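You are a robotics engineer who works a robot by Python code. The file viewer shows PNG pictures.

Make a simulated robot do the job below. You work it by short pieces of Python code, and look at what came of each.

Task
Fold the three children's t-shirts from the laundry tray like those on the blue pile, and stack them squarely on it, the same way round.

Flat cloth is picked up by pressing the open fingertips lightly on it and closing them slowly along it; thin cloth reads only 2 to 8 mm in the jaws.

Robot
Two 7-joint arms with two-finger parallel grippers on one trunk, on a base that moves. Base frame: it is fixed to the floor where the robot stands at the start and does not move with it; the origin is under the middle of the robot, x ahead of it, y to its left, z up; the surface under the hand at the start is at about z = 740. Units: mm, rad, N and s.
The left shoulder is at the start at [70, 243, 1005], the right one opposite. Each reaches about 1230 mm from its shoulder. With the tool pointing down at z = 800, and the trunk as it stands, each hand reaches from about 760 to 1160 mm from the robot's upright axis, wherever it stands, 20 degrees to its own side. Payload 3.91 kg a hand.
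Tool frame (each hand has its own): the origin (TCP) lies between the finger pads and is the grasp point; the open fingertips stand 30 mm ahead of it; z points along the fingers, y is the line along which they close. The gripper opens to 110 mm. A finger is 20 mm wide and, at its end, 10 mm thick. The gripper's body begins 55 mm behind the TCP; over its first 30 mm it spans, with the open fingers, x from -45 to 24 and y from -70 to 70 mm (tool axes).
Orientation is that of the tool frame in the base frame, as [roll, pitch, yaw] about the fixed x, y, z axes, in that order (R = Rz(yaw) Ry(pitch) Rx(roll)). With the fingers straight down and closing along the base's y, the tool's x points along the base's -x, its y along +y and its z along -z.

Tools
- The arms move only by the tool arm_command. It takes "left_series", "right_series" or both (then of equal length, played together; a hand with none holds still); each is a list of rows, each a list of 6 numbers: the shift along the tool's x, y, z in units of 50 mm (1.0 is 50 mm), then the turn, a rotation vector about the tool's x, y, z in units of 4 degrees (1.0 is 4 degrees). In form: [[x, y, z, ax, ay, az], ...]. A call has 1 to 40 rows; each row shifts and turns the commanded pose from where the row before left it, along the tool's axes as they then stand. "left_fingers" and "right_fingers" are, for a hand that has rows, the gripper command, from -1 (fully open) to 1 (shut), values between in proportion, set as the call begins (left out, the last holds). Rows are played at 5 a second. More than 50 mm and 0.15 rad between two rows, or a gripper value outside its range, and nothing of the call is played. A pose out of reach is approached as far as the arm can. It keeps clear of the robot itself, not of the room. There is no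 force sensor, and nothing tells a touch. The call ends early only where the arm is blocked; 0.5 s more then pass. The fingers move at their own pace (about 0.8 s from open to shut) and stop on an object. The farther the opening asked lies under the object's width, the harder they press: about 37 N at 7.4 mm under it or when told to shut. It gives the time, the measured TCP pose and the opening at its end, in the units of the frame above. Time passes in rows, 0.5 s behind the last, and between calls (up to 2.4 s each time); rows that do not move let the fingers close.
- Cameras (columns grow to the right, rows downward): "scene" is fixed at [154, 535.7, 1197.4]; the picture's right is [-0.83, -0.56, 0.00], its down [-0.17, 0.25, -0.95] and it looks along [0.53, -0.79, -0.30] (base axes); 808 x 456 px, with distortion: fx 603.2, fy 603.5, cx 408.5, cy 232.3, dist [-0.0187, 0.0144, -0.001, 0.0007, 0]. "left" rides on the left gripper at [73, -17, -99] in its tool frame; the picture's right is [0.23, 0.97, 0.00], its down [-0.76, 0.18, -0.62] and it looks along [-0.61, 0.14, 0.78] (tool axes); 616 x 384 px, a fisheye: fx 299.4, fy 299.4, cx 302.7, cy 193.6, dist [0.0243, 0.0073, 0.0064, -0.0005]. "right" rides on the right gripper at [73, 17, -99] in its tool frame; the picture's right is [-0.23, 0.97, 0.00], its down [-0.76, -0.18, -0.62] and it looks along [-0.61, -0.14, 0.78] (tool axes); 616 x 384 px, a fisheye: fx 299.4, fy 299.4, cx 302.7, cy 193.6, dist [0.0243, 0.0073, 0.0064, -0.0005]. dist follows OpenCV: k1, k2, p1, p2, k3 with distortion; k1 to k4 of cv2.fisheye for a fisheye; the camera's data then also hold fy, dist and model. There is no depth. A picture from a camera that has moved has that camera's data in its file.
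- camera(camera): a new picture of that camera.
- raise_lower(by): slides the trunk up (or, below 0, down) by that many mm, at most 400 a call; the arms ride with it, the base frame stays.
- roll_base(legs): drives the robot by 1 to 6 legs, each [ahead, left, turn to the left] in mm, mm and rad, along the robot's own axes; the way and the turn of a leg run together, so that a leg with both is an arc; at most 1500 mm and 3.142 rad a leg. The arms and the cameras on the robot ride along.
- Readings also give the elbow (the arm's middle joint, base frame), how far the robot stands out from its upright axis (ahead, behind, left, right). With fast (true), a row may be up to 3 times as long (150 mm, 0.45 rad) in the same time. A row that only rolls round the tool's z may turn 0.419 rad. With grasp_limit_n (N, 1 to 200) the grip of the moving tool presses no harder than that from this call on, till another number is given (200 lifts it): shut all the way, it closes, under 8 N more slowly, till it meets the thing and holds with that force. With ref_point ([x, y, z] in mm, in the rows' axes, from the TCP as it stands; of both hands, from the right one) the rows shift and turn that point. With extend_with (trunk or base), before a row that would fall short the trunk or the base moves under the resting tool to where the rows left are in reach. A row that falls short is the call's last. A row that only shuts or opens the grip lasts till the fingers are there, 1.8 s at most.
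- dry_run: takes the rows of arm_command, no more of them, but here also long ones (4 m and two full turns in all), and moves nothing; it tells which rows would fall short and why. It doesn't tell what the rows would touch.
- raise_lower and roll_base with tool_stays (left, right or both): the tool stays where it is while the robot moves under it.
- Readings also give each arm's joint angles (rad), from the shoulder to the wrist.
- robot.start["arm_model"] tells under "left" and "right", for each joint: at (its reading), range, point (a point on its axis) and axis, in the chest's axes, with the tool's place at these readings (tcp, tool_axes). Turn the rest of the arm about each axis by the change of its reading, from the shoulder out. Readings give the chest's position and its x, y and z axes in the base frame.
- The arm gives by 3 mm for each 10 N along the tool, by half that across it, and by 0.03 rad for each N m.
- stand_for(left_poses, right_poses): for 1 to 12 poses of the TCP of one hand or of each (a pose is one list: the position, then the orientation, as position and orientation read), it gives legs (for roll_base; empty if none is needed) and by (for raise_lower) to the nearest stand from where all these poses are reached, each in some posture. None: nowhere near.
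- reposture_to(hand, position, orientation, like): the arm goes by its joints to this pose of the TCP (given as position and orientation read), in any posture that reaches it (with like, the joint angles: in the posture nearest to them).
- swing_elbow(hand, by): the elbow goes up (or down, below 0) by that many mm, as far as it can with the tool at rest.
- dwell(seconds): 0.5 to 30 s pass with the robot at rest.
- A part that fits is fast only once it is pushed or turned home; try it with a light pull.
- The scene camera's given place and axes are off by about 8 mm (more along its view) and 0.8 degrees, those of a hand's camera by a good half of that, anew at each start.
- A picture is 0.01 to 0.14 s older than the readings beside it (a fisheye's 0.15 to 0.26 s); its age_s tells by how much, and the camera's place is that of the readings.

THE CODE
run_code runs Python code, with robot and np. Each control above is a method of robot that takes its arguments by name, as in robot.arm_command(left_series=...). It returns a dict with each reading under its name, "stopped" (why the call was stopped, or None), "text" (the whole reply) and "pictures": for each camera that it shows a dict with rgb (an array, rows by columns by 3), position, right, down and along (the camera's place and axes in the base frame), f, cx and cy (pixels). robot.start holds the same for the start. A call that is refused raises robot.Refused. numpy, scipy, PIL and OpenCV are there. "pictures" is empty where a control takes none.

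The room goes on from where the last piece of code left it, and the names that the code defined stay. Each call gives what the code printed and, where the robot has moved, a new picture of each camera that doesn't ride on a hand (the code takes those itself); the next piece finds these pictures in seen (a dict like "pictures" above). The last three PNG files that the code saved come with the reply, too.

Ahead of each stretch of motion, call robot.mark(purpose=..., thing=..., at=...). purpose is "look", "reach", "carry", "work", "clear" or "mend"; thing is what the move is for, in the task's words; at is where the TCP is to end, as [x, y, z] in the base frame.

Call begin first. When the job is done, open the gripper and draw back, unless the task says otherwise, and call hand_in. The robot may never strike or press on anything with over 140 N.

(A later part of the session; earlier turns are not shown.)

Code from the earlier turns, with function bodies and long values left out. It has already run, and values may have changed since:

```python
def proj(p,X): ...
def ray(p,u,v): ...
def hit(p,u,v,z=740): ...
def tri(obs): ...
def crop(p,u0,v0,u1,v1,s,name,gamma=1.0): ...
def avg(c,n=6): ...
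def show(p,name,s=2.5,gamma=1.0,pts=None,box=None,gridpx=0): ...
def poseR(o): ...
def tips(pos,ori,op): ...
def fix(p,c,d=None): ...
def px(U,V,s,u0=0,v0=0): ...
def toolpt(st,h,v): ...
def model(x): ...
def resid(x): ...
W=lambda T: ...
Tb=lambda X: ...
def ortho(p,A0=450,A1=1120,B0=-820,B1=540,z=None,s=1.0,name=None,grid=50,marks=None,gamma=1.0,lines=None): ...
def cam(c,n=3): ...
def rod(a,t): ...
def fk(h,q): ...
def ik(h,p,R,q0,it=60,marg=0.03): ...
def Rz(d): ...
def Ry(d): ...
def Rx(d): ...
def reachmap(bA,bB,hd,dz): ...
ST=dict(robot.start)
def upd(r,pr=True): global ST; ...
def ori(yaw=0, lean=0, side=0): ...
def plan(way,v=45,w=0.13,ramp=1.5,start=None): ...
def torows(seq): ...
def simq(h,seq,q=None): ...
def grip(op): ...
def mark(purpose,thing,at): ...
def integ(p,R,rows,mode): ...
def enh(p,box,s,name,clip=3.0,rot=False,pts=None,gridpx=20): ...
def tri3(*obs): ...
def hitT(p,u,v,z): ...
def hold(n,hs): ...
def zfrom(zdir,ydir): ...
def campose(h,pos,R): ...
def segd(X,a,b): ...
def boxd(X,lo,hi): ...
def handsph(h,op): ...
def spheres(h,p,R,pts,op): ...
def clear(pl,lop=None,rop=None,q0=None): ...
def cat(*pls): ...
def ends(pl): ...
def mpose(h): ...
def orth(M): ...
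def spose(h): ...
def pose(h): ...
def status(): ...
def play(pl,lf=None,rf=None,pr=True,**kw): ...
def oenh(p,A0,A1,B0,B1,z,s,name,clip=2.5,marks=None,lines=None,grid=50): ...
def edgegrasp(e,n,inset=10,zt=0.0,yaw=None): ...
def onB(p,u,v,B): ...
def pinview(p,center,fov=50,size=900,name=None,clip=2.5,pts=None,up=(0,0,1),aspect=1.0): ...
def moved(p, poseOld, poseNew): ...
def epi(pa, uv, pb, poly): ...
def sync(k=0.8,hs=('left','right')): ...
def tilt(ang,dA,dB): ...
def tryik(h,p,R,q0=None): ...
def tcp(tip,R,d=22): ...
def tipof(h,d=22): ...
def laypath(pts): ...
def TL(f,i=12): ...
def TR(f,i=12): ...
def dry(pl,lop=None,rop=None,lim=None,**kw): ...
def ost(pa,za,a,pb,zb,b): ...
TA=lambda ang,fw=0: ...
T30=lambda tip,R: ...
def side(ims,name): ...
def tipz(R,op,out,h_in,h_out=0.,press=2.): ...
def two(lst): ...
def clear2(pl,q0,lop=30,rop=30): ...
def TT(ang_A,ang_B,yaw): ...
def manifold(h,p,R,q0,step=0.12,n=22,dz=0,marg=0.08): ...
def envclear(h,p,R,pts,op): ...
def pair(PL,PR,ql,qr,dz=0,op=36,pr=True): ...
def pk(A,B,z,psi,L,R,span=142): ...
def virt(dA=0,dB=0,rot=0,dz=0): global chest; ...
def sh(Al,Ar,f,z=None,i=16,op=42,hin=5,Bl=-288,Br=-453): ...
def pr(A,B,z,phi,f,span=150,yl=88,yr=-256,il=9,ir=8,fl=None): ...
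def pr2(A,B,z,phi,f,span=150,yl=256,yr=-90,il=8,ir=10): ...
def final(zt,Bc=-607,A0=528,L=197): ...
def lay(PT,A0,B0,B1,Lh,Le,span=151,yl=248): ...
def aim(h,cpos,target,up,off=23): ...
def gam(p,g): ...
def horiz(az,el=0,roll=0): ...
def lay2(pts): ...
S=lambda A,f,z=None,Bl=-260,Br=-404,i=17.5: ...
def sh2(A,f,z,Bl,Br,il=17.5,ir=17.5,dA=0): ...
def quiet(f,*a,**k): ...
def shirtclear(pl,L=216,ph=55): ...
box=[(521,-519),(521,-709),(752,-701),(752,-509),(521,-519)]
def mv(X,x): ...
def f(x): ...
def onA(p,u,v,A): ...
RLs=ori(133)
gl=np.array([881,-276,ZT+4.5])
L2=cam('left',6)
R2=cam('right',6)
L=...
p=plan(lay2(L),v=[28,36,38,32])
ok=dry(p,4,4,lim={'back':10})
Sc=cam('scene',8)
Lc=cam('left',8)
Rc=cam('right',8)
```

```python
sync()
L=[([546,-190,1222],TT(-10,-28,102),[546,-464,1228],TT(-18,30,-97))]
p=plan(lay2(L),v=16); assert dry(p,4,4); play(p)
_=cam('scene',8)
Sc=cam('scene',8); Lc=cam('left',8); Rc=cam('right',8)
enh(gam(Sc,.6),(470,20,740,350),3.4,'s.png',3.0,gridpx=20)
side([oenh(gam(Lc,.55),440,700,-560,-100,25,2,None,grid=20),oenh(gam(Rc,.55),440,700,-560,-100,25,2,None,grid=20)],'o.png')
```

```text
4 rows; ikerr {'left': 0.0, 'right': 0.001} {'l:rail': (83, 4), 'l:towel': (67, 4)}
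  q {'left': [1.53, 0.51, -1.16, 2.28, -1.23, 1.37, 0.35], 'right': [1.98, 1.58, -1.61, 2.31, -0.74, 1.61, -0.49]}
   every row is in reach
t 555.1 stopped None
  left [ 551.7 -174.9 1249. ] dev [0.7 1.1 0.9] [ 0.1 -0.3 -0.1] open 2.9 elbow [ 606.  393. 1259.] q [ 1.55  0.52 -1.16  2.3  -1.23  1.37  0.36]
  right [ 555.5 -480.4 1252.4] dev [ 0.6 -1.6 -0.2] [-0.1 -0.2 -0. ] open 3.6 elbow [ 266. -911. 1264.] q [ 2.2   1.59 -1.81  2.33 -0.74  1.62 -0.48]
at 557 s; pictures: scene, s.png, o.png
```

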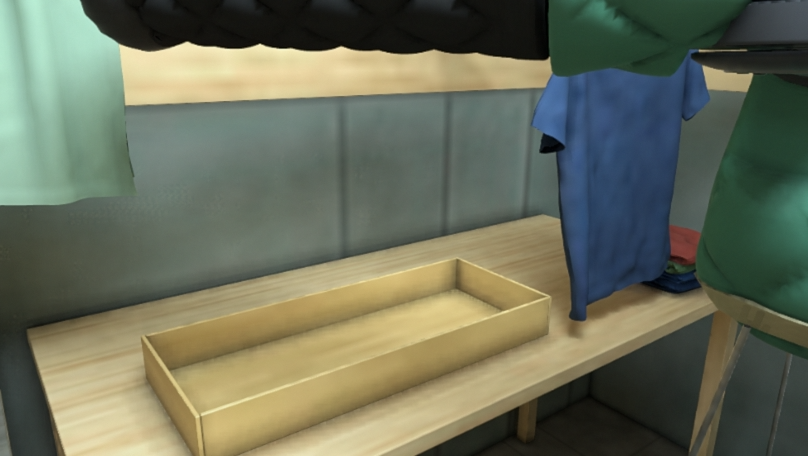

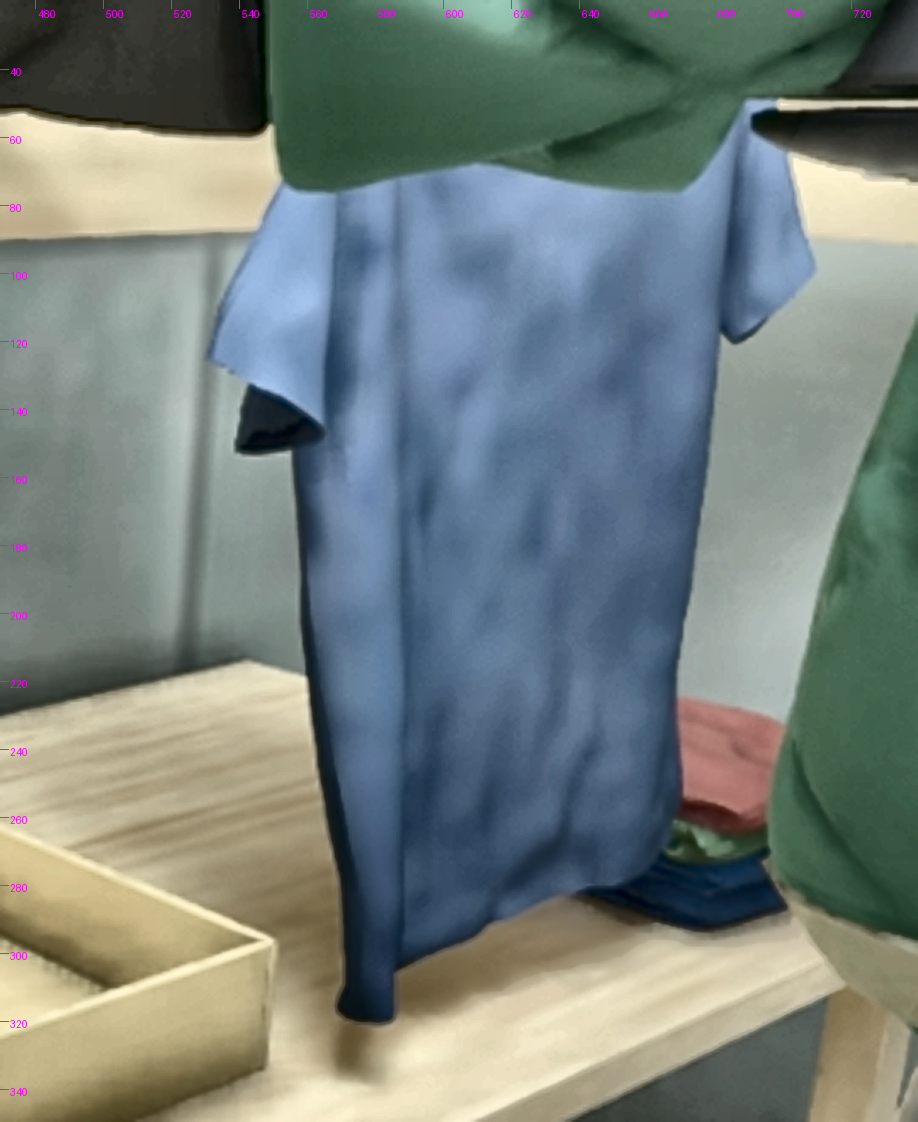

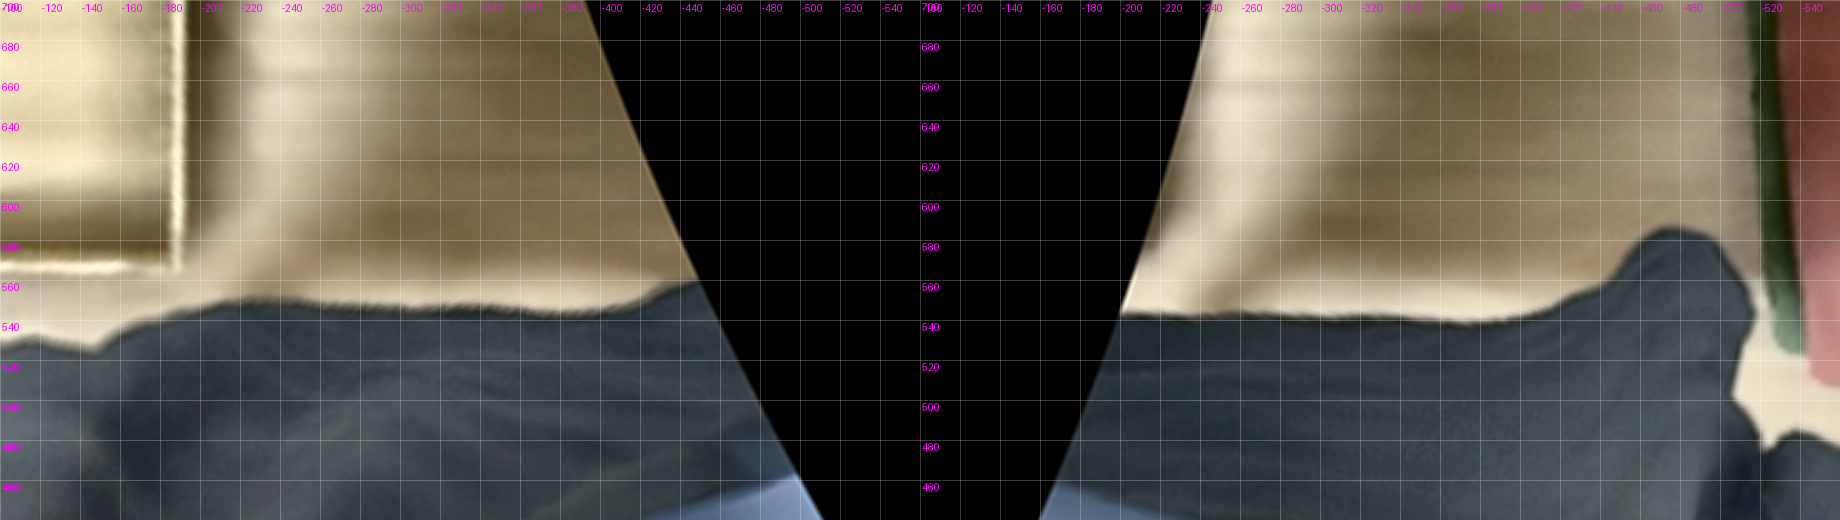

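```python
sync()
Bl_,Br_=-177,-451
L=[([547,Bl_,1196],TT(-10,-28,102),[547,Br_,1202],TT(-18,30,-97)),
   ([565,Bl_,1170],TT(-8,-27,102),[565,Br_,1176],TT(-15,29,-97)),
   ([655,Bl_,1088],TT(2,-25,102),[655,Br_,1093],TT(-4,26,-97)),
   ([815,Bl_,945],TT(8,-20,102),[815,Br_,950],TT(8,18,-97)),
   ([978,Bl_-2,862],TT(13,-12,102),[982,Br_,864],TT(13,12,-97)),
   ([1004,Bl_-4,802],TT(15,-10,102),[1010,Br_+2,802],TT(15,10,-97)),
   ([1010,Bl_-6,756],TT(15,-9,102),[1016,Br_+3,756],TT(15,9,-97))]
p=plan(lay2(L),v=[16,20,32,36,34,24,18]); ok=dry(p,4,4)
if ok:
    mark('carry','blue t-shirt, lay it flat face down',T30(L[-1][2],L[-1][3])[0])
    play(p)
    Lc=cam('left',6); Rc=cam('right',6); Sc=cam('scene',8)
    enh(gam(Sc,.6),(360,190,700,360),3.6,'s.png',2.5)
    enh(gam(Lc,.6),(0,0,616,384),2,'l.png',2.0,gridpx=40); enh(gam(Rc,.6),(0,0,616,384),2,'r.png',2.0,gridpx=40)
```

```text
26 rows; ikerr {'left': 0.001, 'right': 0.001} {'l:rail': (44, 11), 'l:towel': (55, 17), 'l:back': (42, 26), 'l:tipZ': (14, 26), 'r:rail': (107, 9), 'r:back': (37, 26), 'r:tipZ': (14, 26)}
  q {'left': [1.24, 0.21, -1.61, 1.22, -1.98, 1.08, -0.36], 'right': [1.56, 0.84, -2.13, 1.45, -1.57, 0.71, -0.72]}
   every row is in reach
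t 563.3 stopped None
  left [1003.9 -181.3  786.1] dev [ 1.6 -2.9  1.5] [-0.4 -0.1  0.2] open 2.9 elbow [ 640.  237. 1088.] q [ 1.24  0.22 -1.61  1.25 -2.    1.08 -0.33]
  right [1008.8 -451.9  783.4] dev [ 0.6  0.7 -1.2] [0.4 0.  0.4] open 3.1 elbow [ 599. -731. 1236.] q [ 1.55  0.86 -2.1   1.48 -1.61  0.71 -0.7 ]
at 563 s; pictures: scene, s.png, l.png, r.png
```

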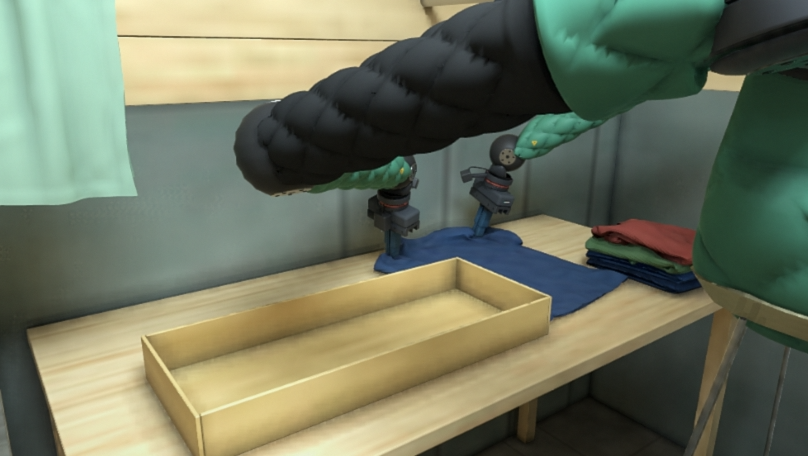

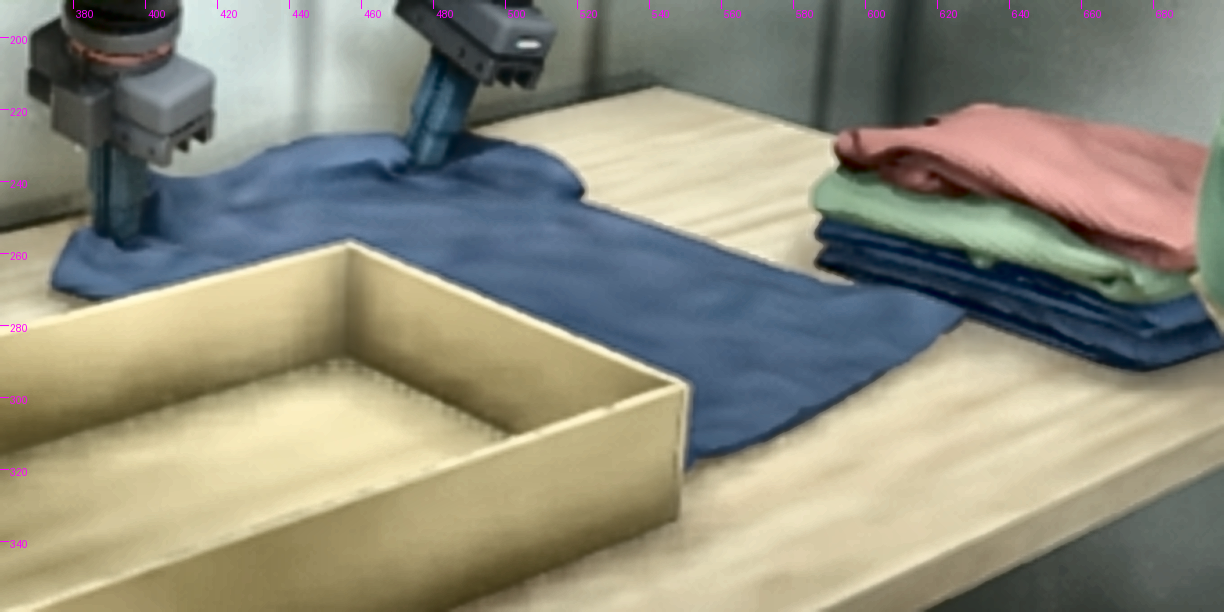

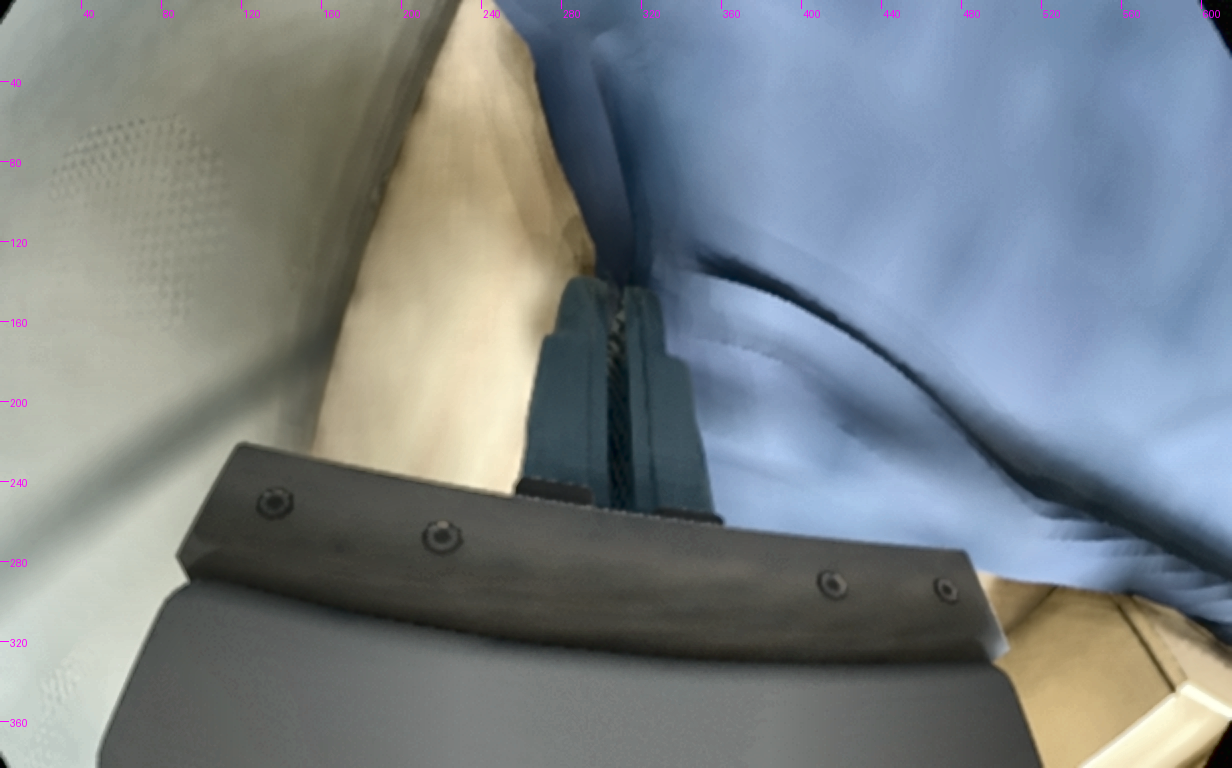

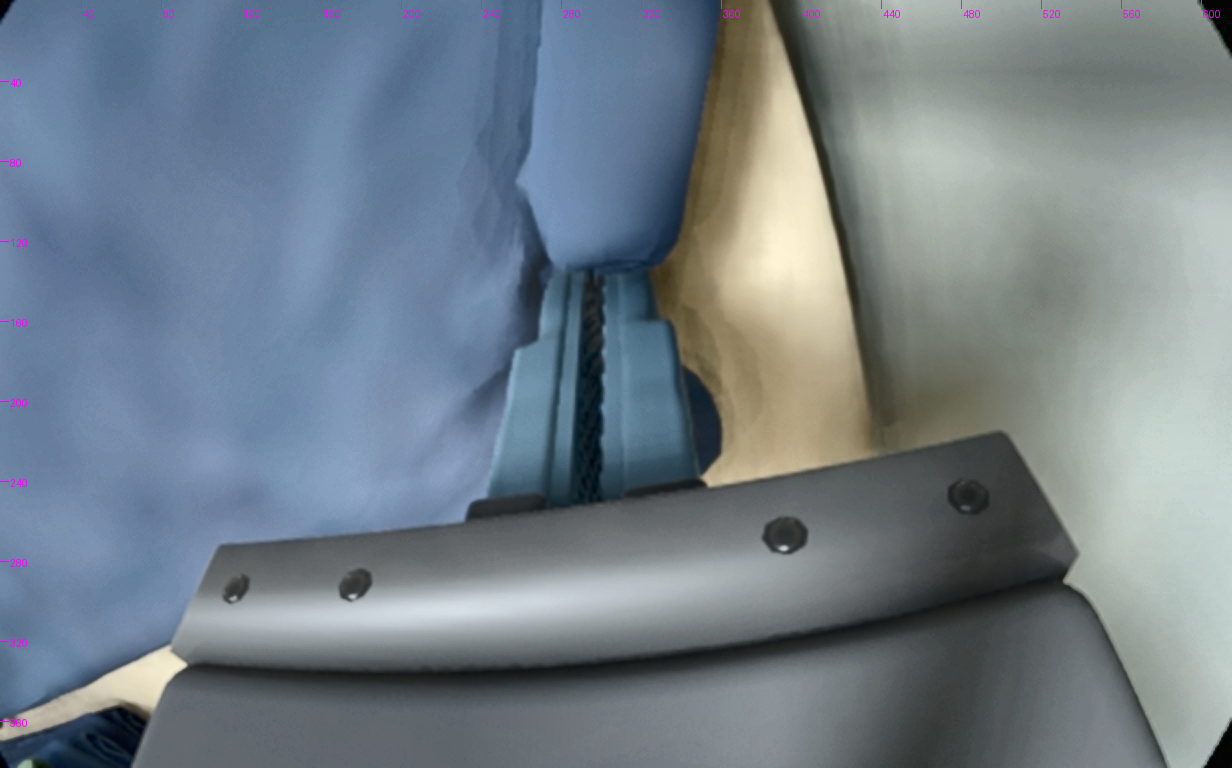

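```python
import linecache
status()
pS=cam('scene',4); pL=cam('left',4); pR=cam('right',4)
side([enh(gam(pL,.6),(0,0,616,384),1.6,None,clip=2.5,gridpx=50),enh(gam(pR,.6),(0,0,616,384),1.6,None,clip=2.5,gridpx=50)],'a.png')
enh(gam(pS,.6),(150,100,700,400),2.6,'b.png',clip=2.5,gridpx=50)
```

```text
t 563.3 stopped None
  left [1003.9 -181.3  786.1] dev [ 1.6 -2.9  1.5] [-0.4 -0.1  0.2] open 2.9 elbow [ 640.  237. 1088.] q [ 1.24  0.22 -1.61  1.25 -2.    1.08 -0.33]
  right [1008.8 -451.9  783.4] dev [ 0.6  0.7 -1.2] [0.4 0.  0.4] open 3.1 elbow [ 599. -731. 1236.] q [ 1.55  0.86 -2.1   1.48 -1.61  0.71 -0.7 ]
at 563 s; pictures: a.png, b.png
```

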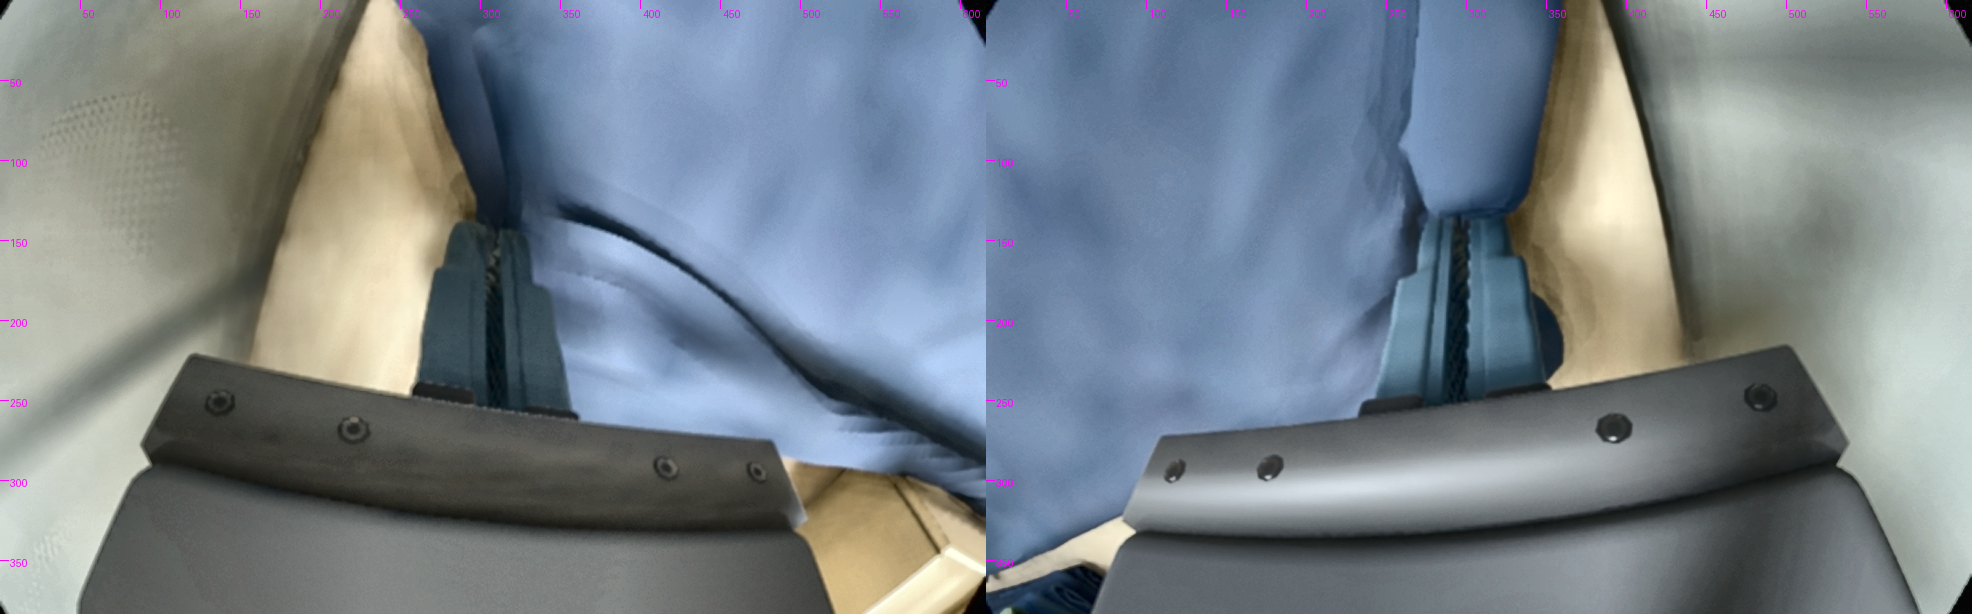

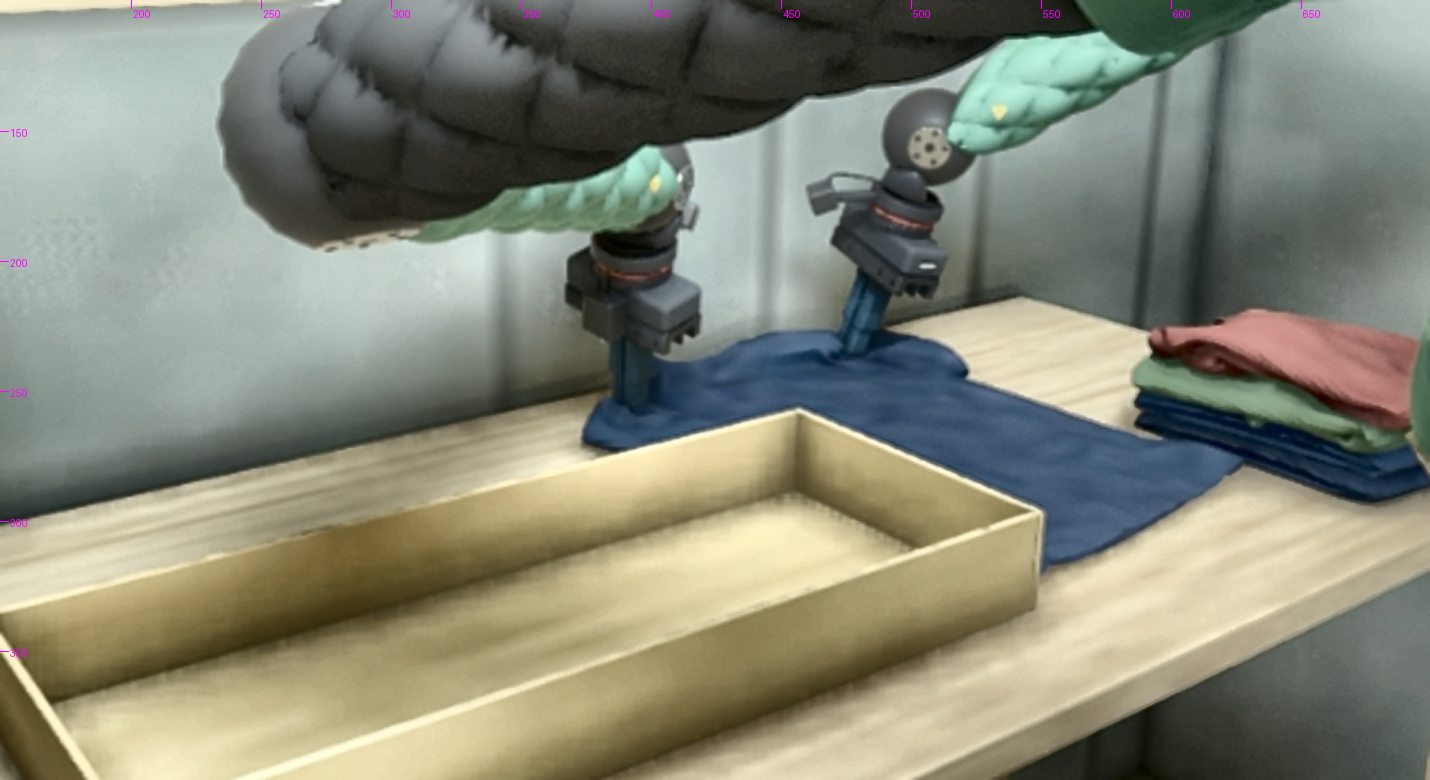

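```python
a=oenh(gam(pL,.6),800,1100,-560,-80,12,2.4,None,clip=3); b=oenh(gam(pR,.6),800,1100,-560,-80,12,2.4,None,clip=3)
side([a,b],'a.png')
enh(gam(pS,.5),(360,205,540,285),9,'b.png',clip=4,gridpx=10)
oenh(gam(pS,.55),500,1100,-760,-60,6,1.8,'c.png',clip=3,lines=[box])
```

```text
at 563 s; pictures: b.png, c.png
```

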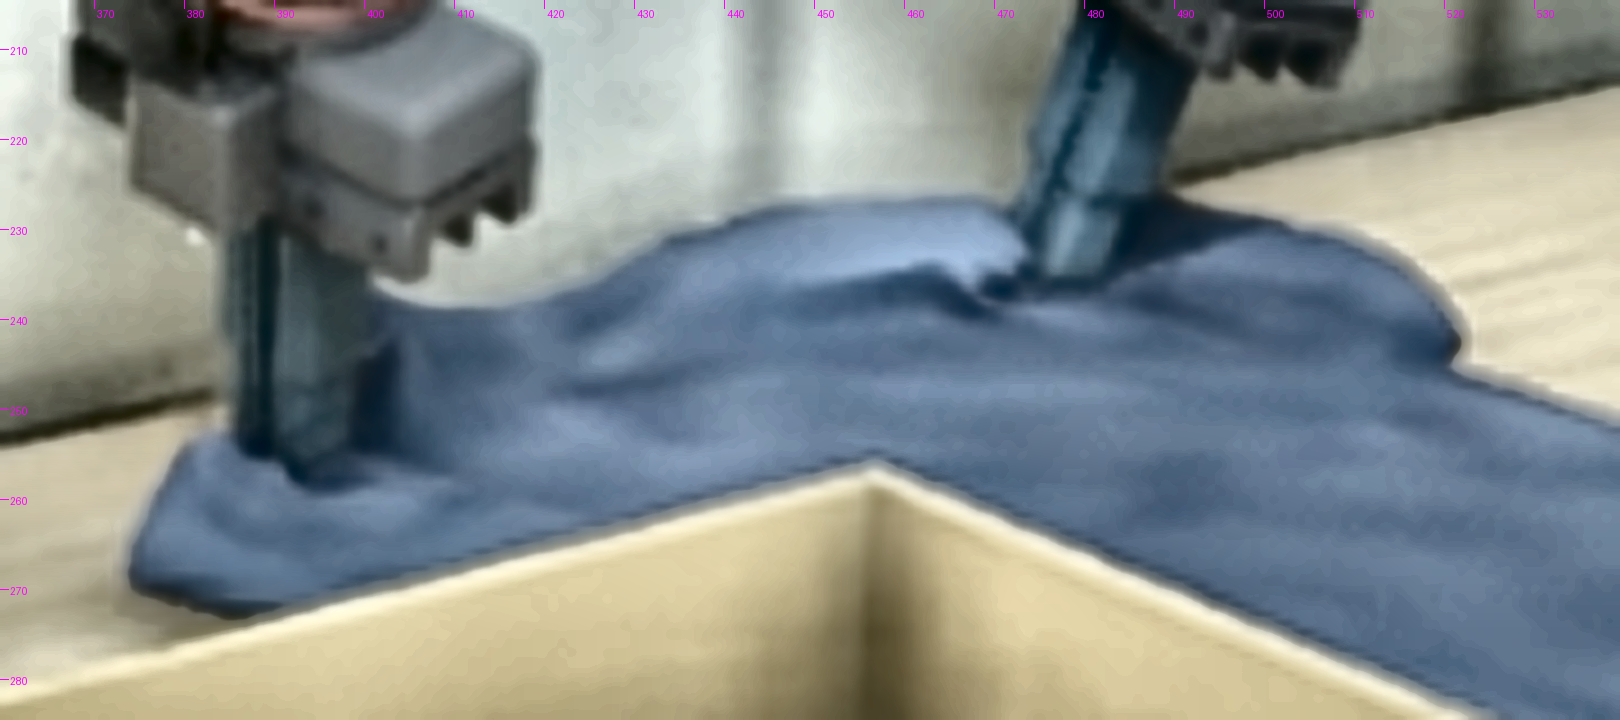

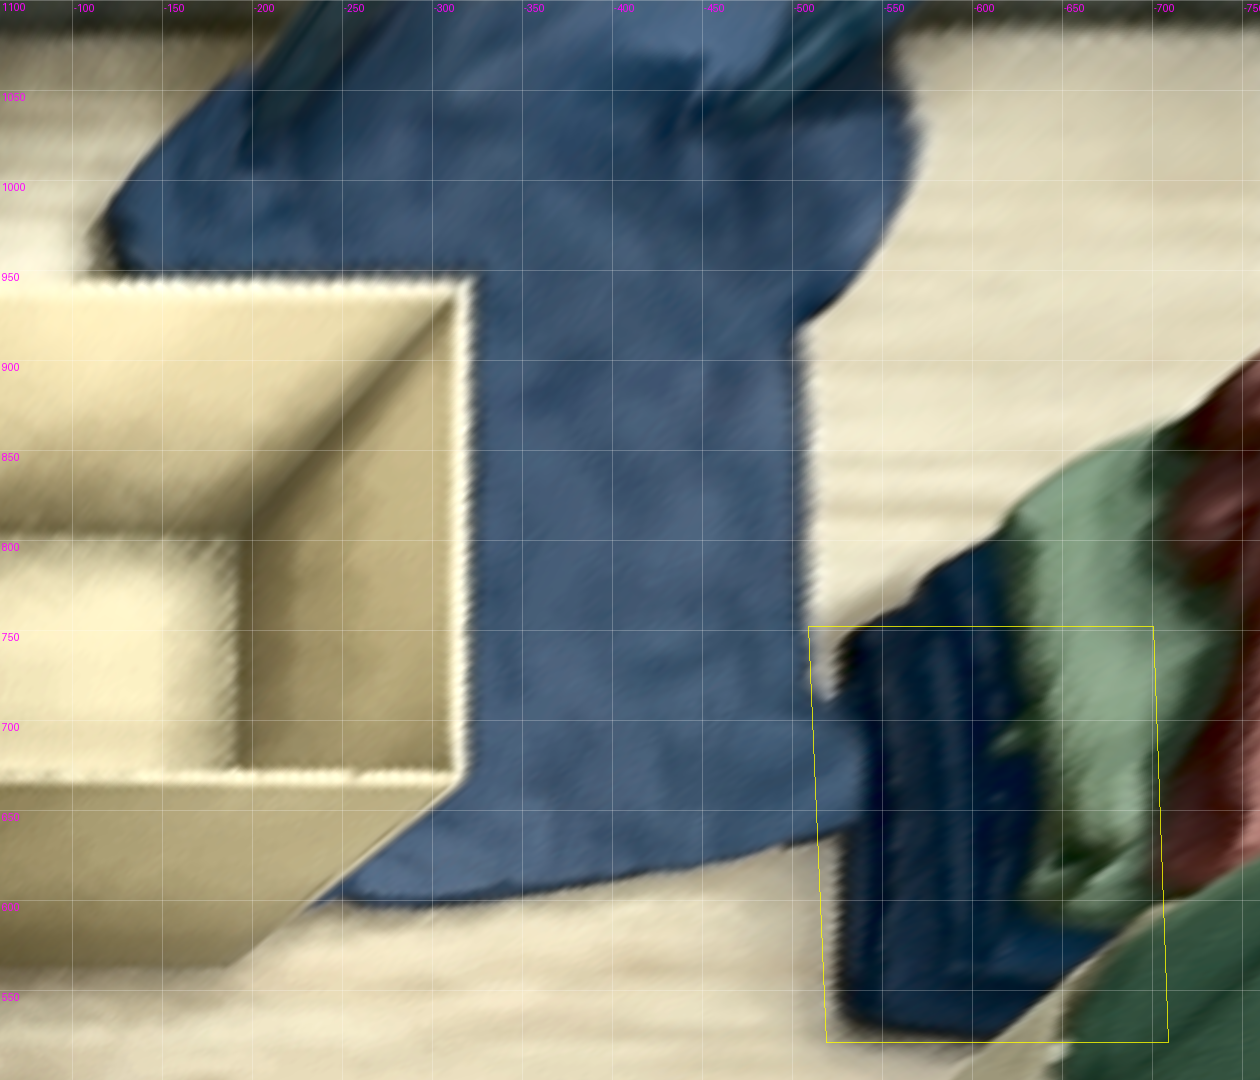

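```python
a=oenh(gam(pL,.6),800,1100,-560,-80,12,2.0,None,clip=3); b=oenh(gam(pR,.6),800,1100,-560,-80,12,2.0,None,clip=3)
print(type(a))
side([a,b],'d.png')
```

```text
<class 'PIL.Image.Image'>
at 563 s; pictures: d.png
```

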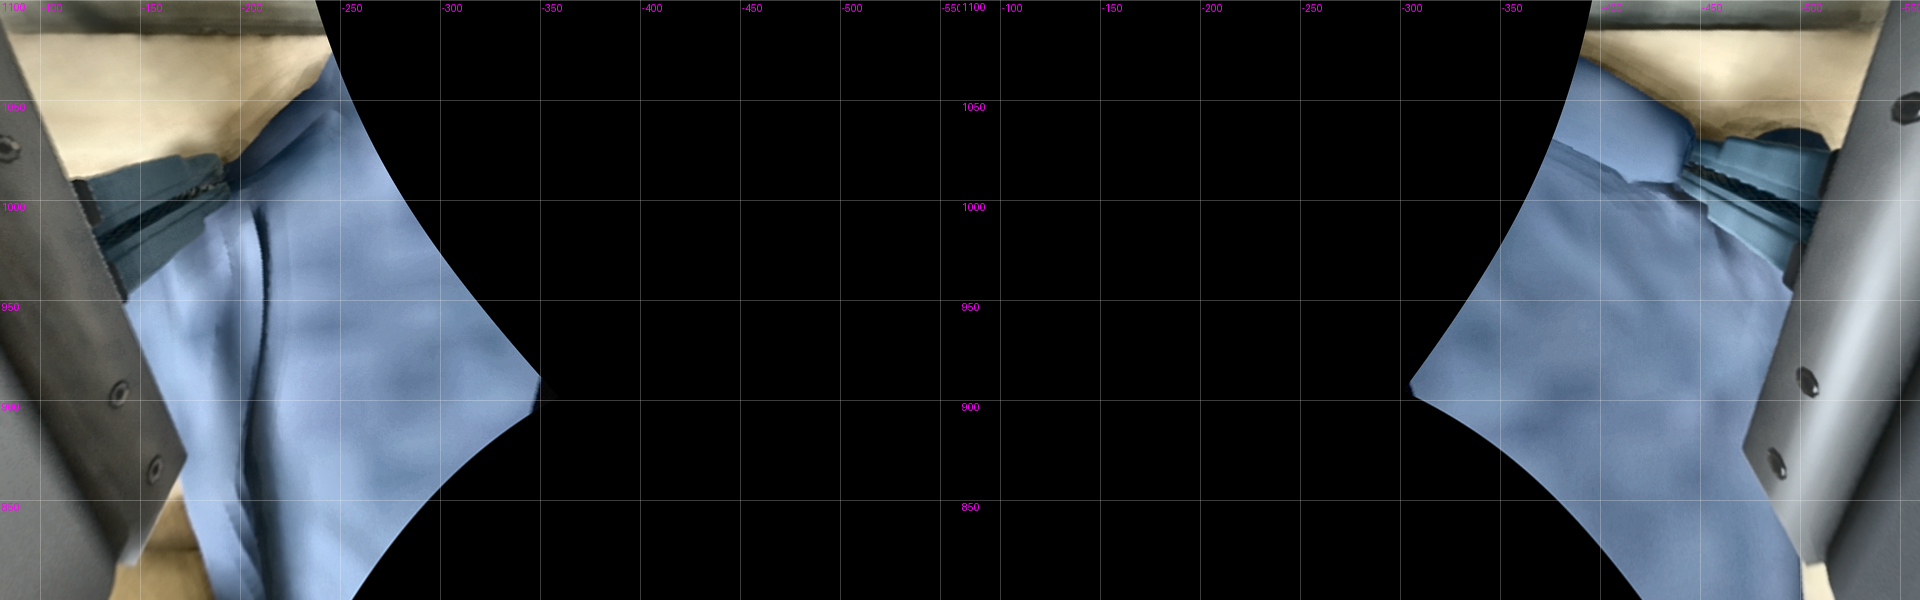

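```python
sync()
mark('clear','blue t-shirt',(985,-160,865))
play(hold(2,['left','right']),lf=28,rf=28,pr=False)
pl=plan({'left':[T30([1004,-180,790],TT(14,-9,104)),T30([975,-150,850],TT(6,-8,122))],
         'right':[T30([1010,-450,790],TT(14,9,-95)),T30([975,-440,860],TT(8,9,-75))]})
if dry(pl,28,28): play(pl)
pS=cam('scene',4); pL=cam('left',4); pR=cam('right',4)
a=oenh(gam(pL,.6),800,1100,-600,-60,12,1.8,None,clip=3); b=oenh(gam(pR,.6),800,1100,-600,-60,12,1.8,None,clip=3)
side([a,b],'a.png')
enh(gam(pS,.5),(360,205,540,285),9,'b.png',clip=4,gridpx=10)
side([enh(gam(pL,.6),(0,0,616,384),1.6,None,clip=2.5,gridpx=50),enh(gam(pR,.6),(0,0,616,384),1.6,None,clip=2.5,gridpx=50)],'c.png')
```

```text
6 rows; ikerr {'left': 0.0, 'right': 0.001} {'l:towel': (68, 6), 'l:back': (44, 1), 'l:tipZ': (28, 1), 'r:back': (38, 1), 'r:tipZ': (27, 1)}
  q {'left': [1.3, 0.29, -1.52, 1.36, -1.83, 1.31, -0.03], 'right': [1.68, 0.92, -2.08, 1.6, -1.49, 0.94, -1.1]}
   every row is in reach
t 571.1 stopped None
  left [ 972.5 -144.6  882.7] dev [0.6 1.3 3.2] [ 0.1 -0.1 -0. ] open 27.9 elbow [ 638.  284. 1126.] q [ 1.31  0.3  -1.52  1.39 -1.84  1.32 -0.01]
  right [ 971.6 -445.3  892.4] dev [ 0.7 -0.7  3.1] [-0.3 -0.   0.1] open 28.1 elbow [ 572. -759. 1284.] q [ 1.68  0.94 -2.05  1.62 -1.52  0.96 -1.09]
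at 571 s; pictures: scene, a.png, b.png, c.png
```

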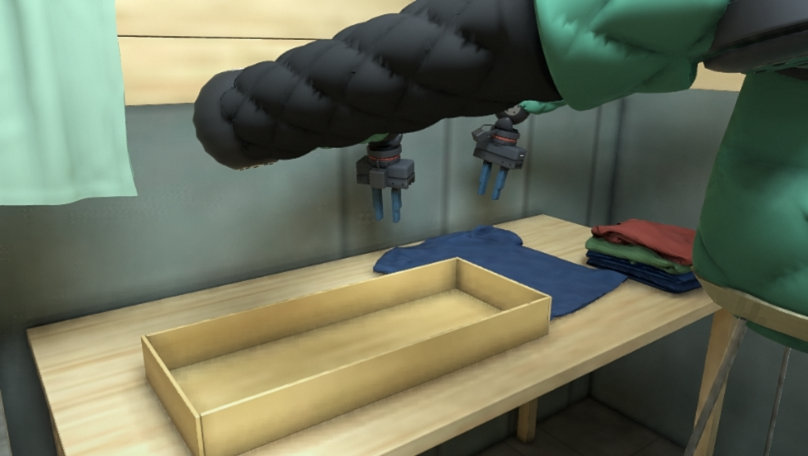

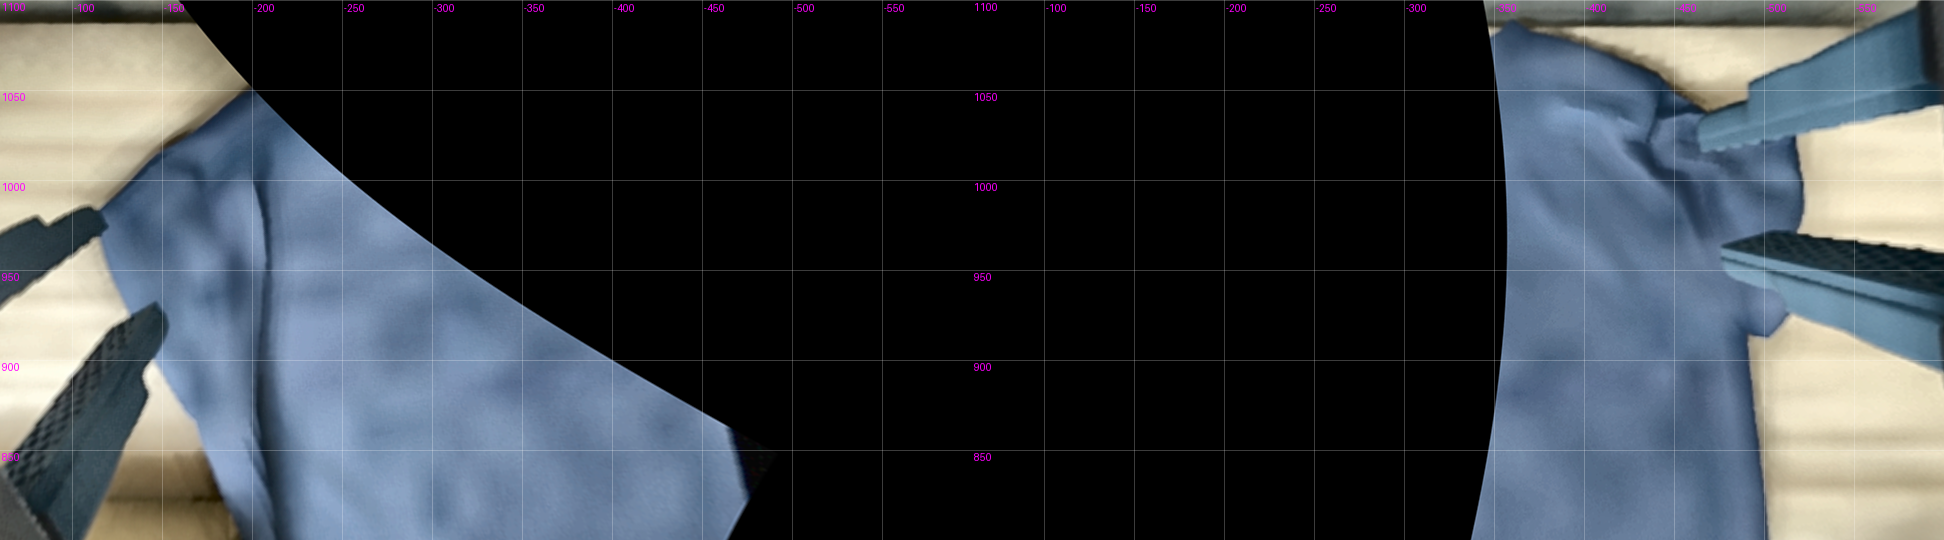

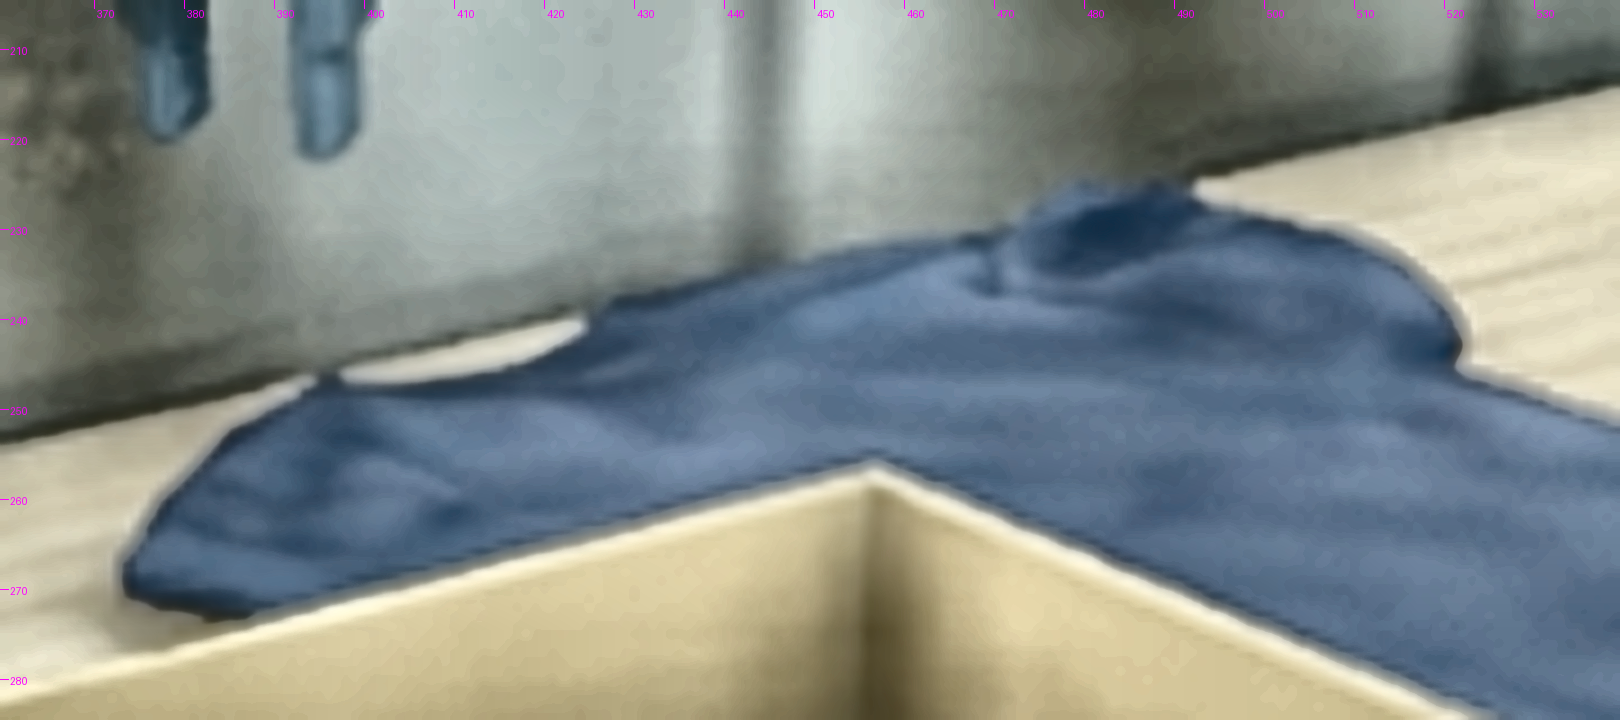

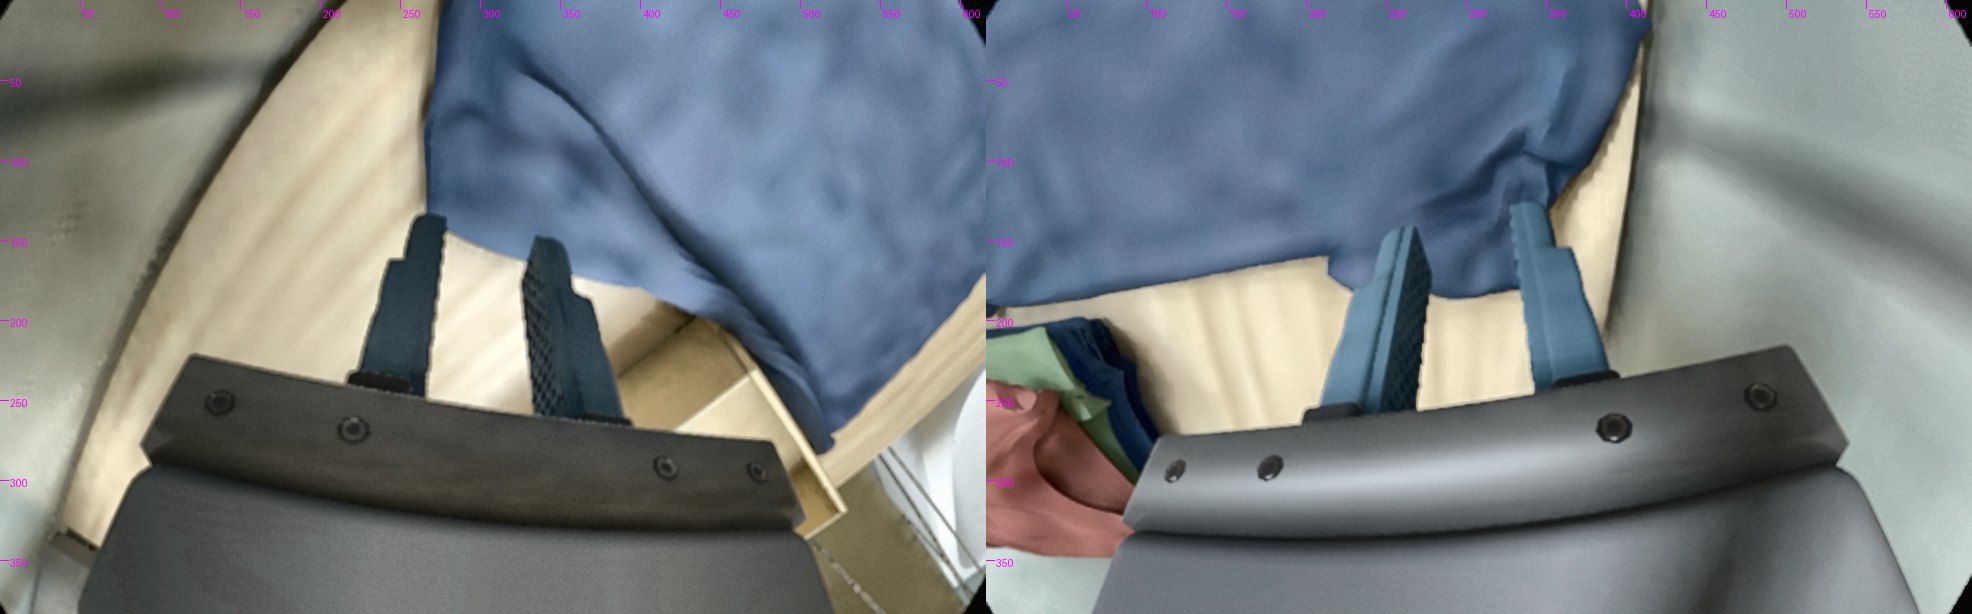

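```python
sync()
pL0,pR0=pL,pR
mark('reach','blue t-shirt, left sleeve and hem corner',(800,-370,930))
pl=plan({'left':[T30([950,-115,872],TT(-2,-6,168))],
         'right':[T30([790,-370,895],TT(2,8,-22))]})
if dry(pl,36,24): play(pl,lf=36,rf=24)
pS=cam('scene',4); pL=cam('left',4); pR=cam('right',4)
a=oenh(gam(pL,.6),560,1100,-600,-40,10,1.7,None,clip=3); b=oenh(gam(pR,.6),560,1100,-600,-40,10,1.7,None,clip=3)
side([a,b],'a.png')
side([enh(gam(pL,.6),(0,0,616,384),1.6,None,clip=2.5,gridpx=50),enh(gam(pR,.6),(0,0,616,384),1.6,None,clip=2.5,gridpx=50)],'c.png')
```

```text
9 rows; ikerr {'left': 0.001, 'right': 0.001} {'l:towel': (59, 9), 'l:back': (33, 8)}
  q {'left': [1.29, 0.33, -1.45, 1.38, -1.75, 1.47, 0.73], 'right': [1.75, 1.04, -2.1, 2.04, -1.62, 1.06, -1.68]}
   every row is in reach
t 573.3 stopped None
  left [ 950.6 -113.7  901.9] dev [-0.5 -1.8  0.1] [0.3 0.  0.2] open 35.8 elbow [ 635.  299. 1118.] q [ 1.3   0.34 -1.45  1.41 -1.75  1.48  0.76]
  right [ 790.2 -373.5  923.7] dev [ 1.2  0.7 -1. ] [-0.1 -0.1 -0.3] open 24.5 elbow [ 525. -798. 1293.] q [ 1.75  1.05 -2.07  2.06 -1.64  1.08 -1.66]
at 573 s; pictures: scene, a.png, c.png
```

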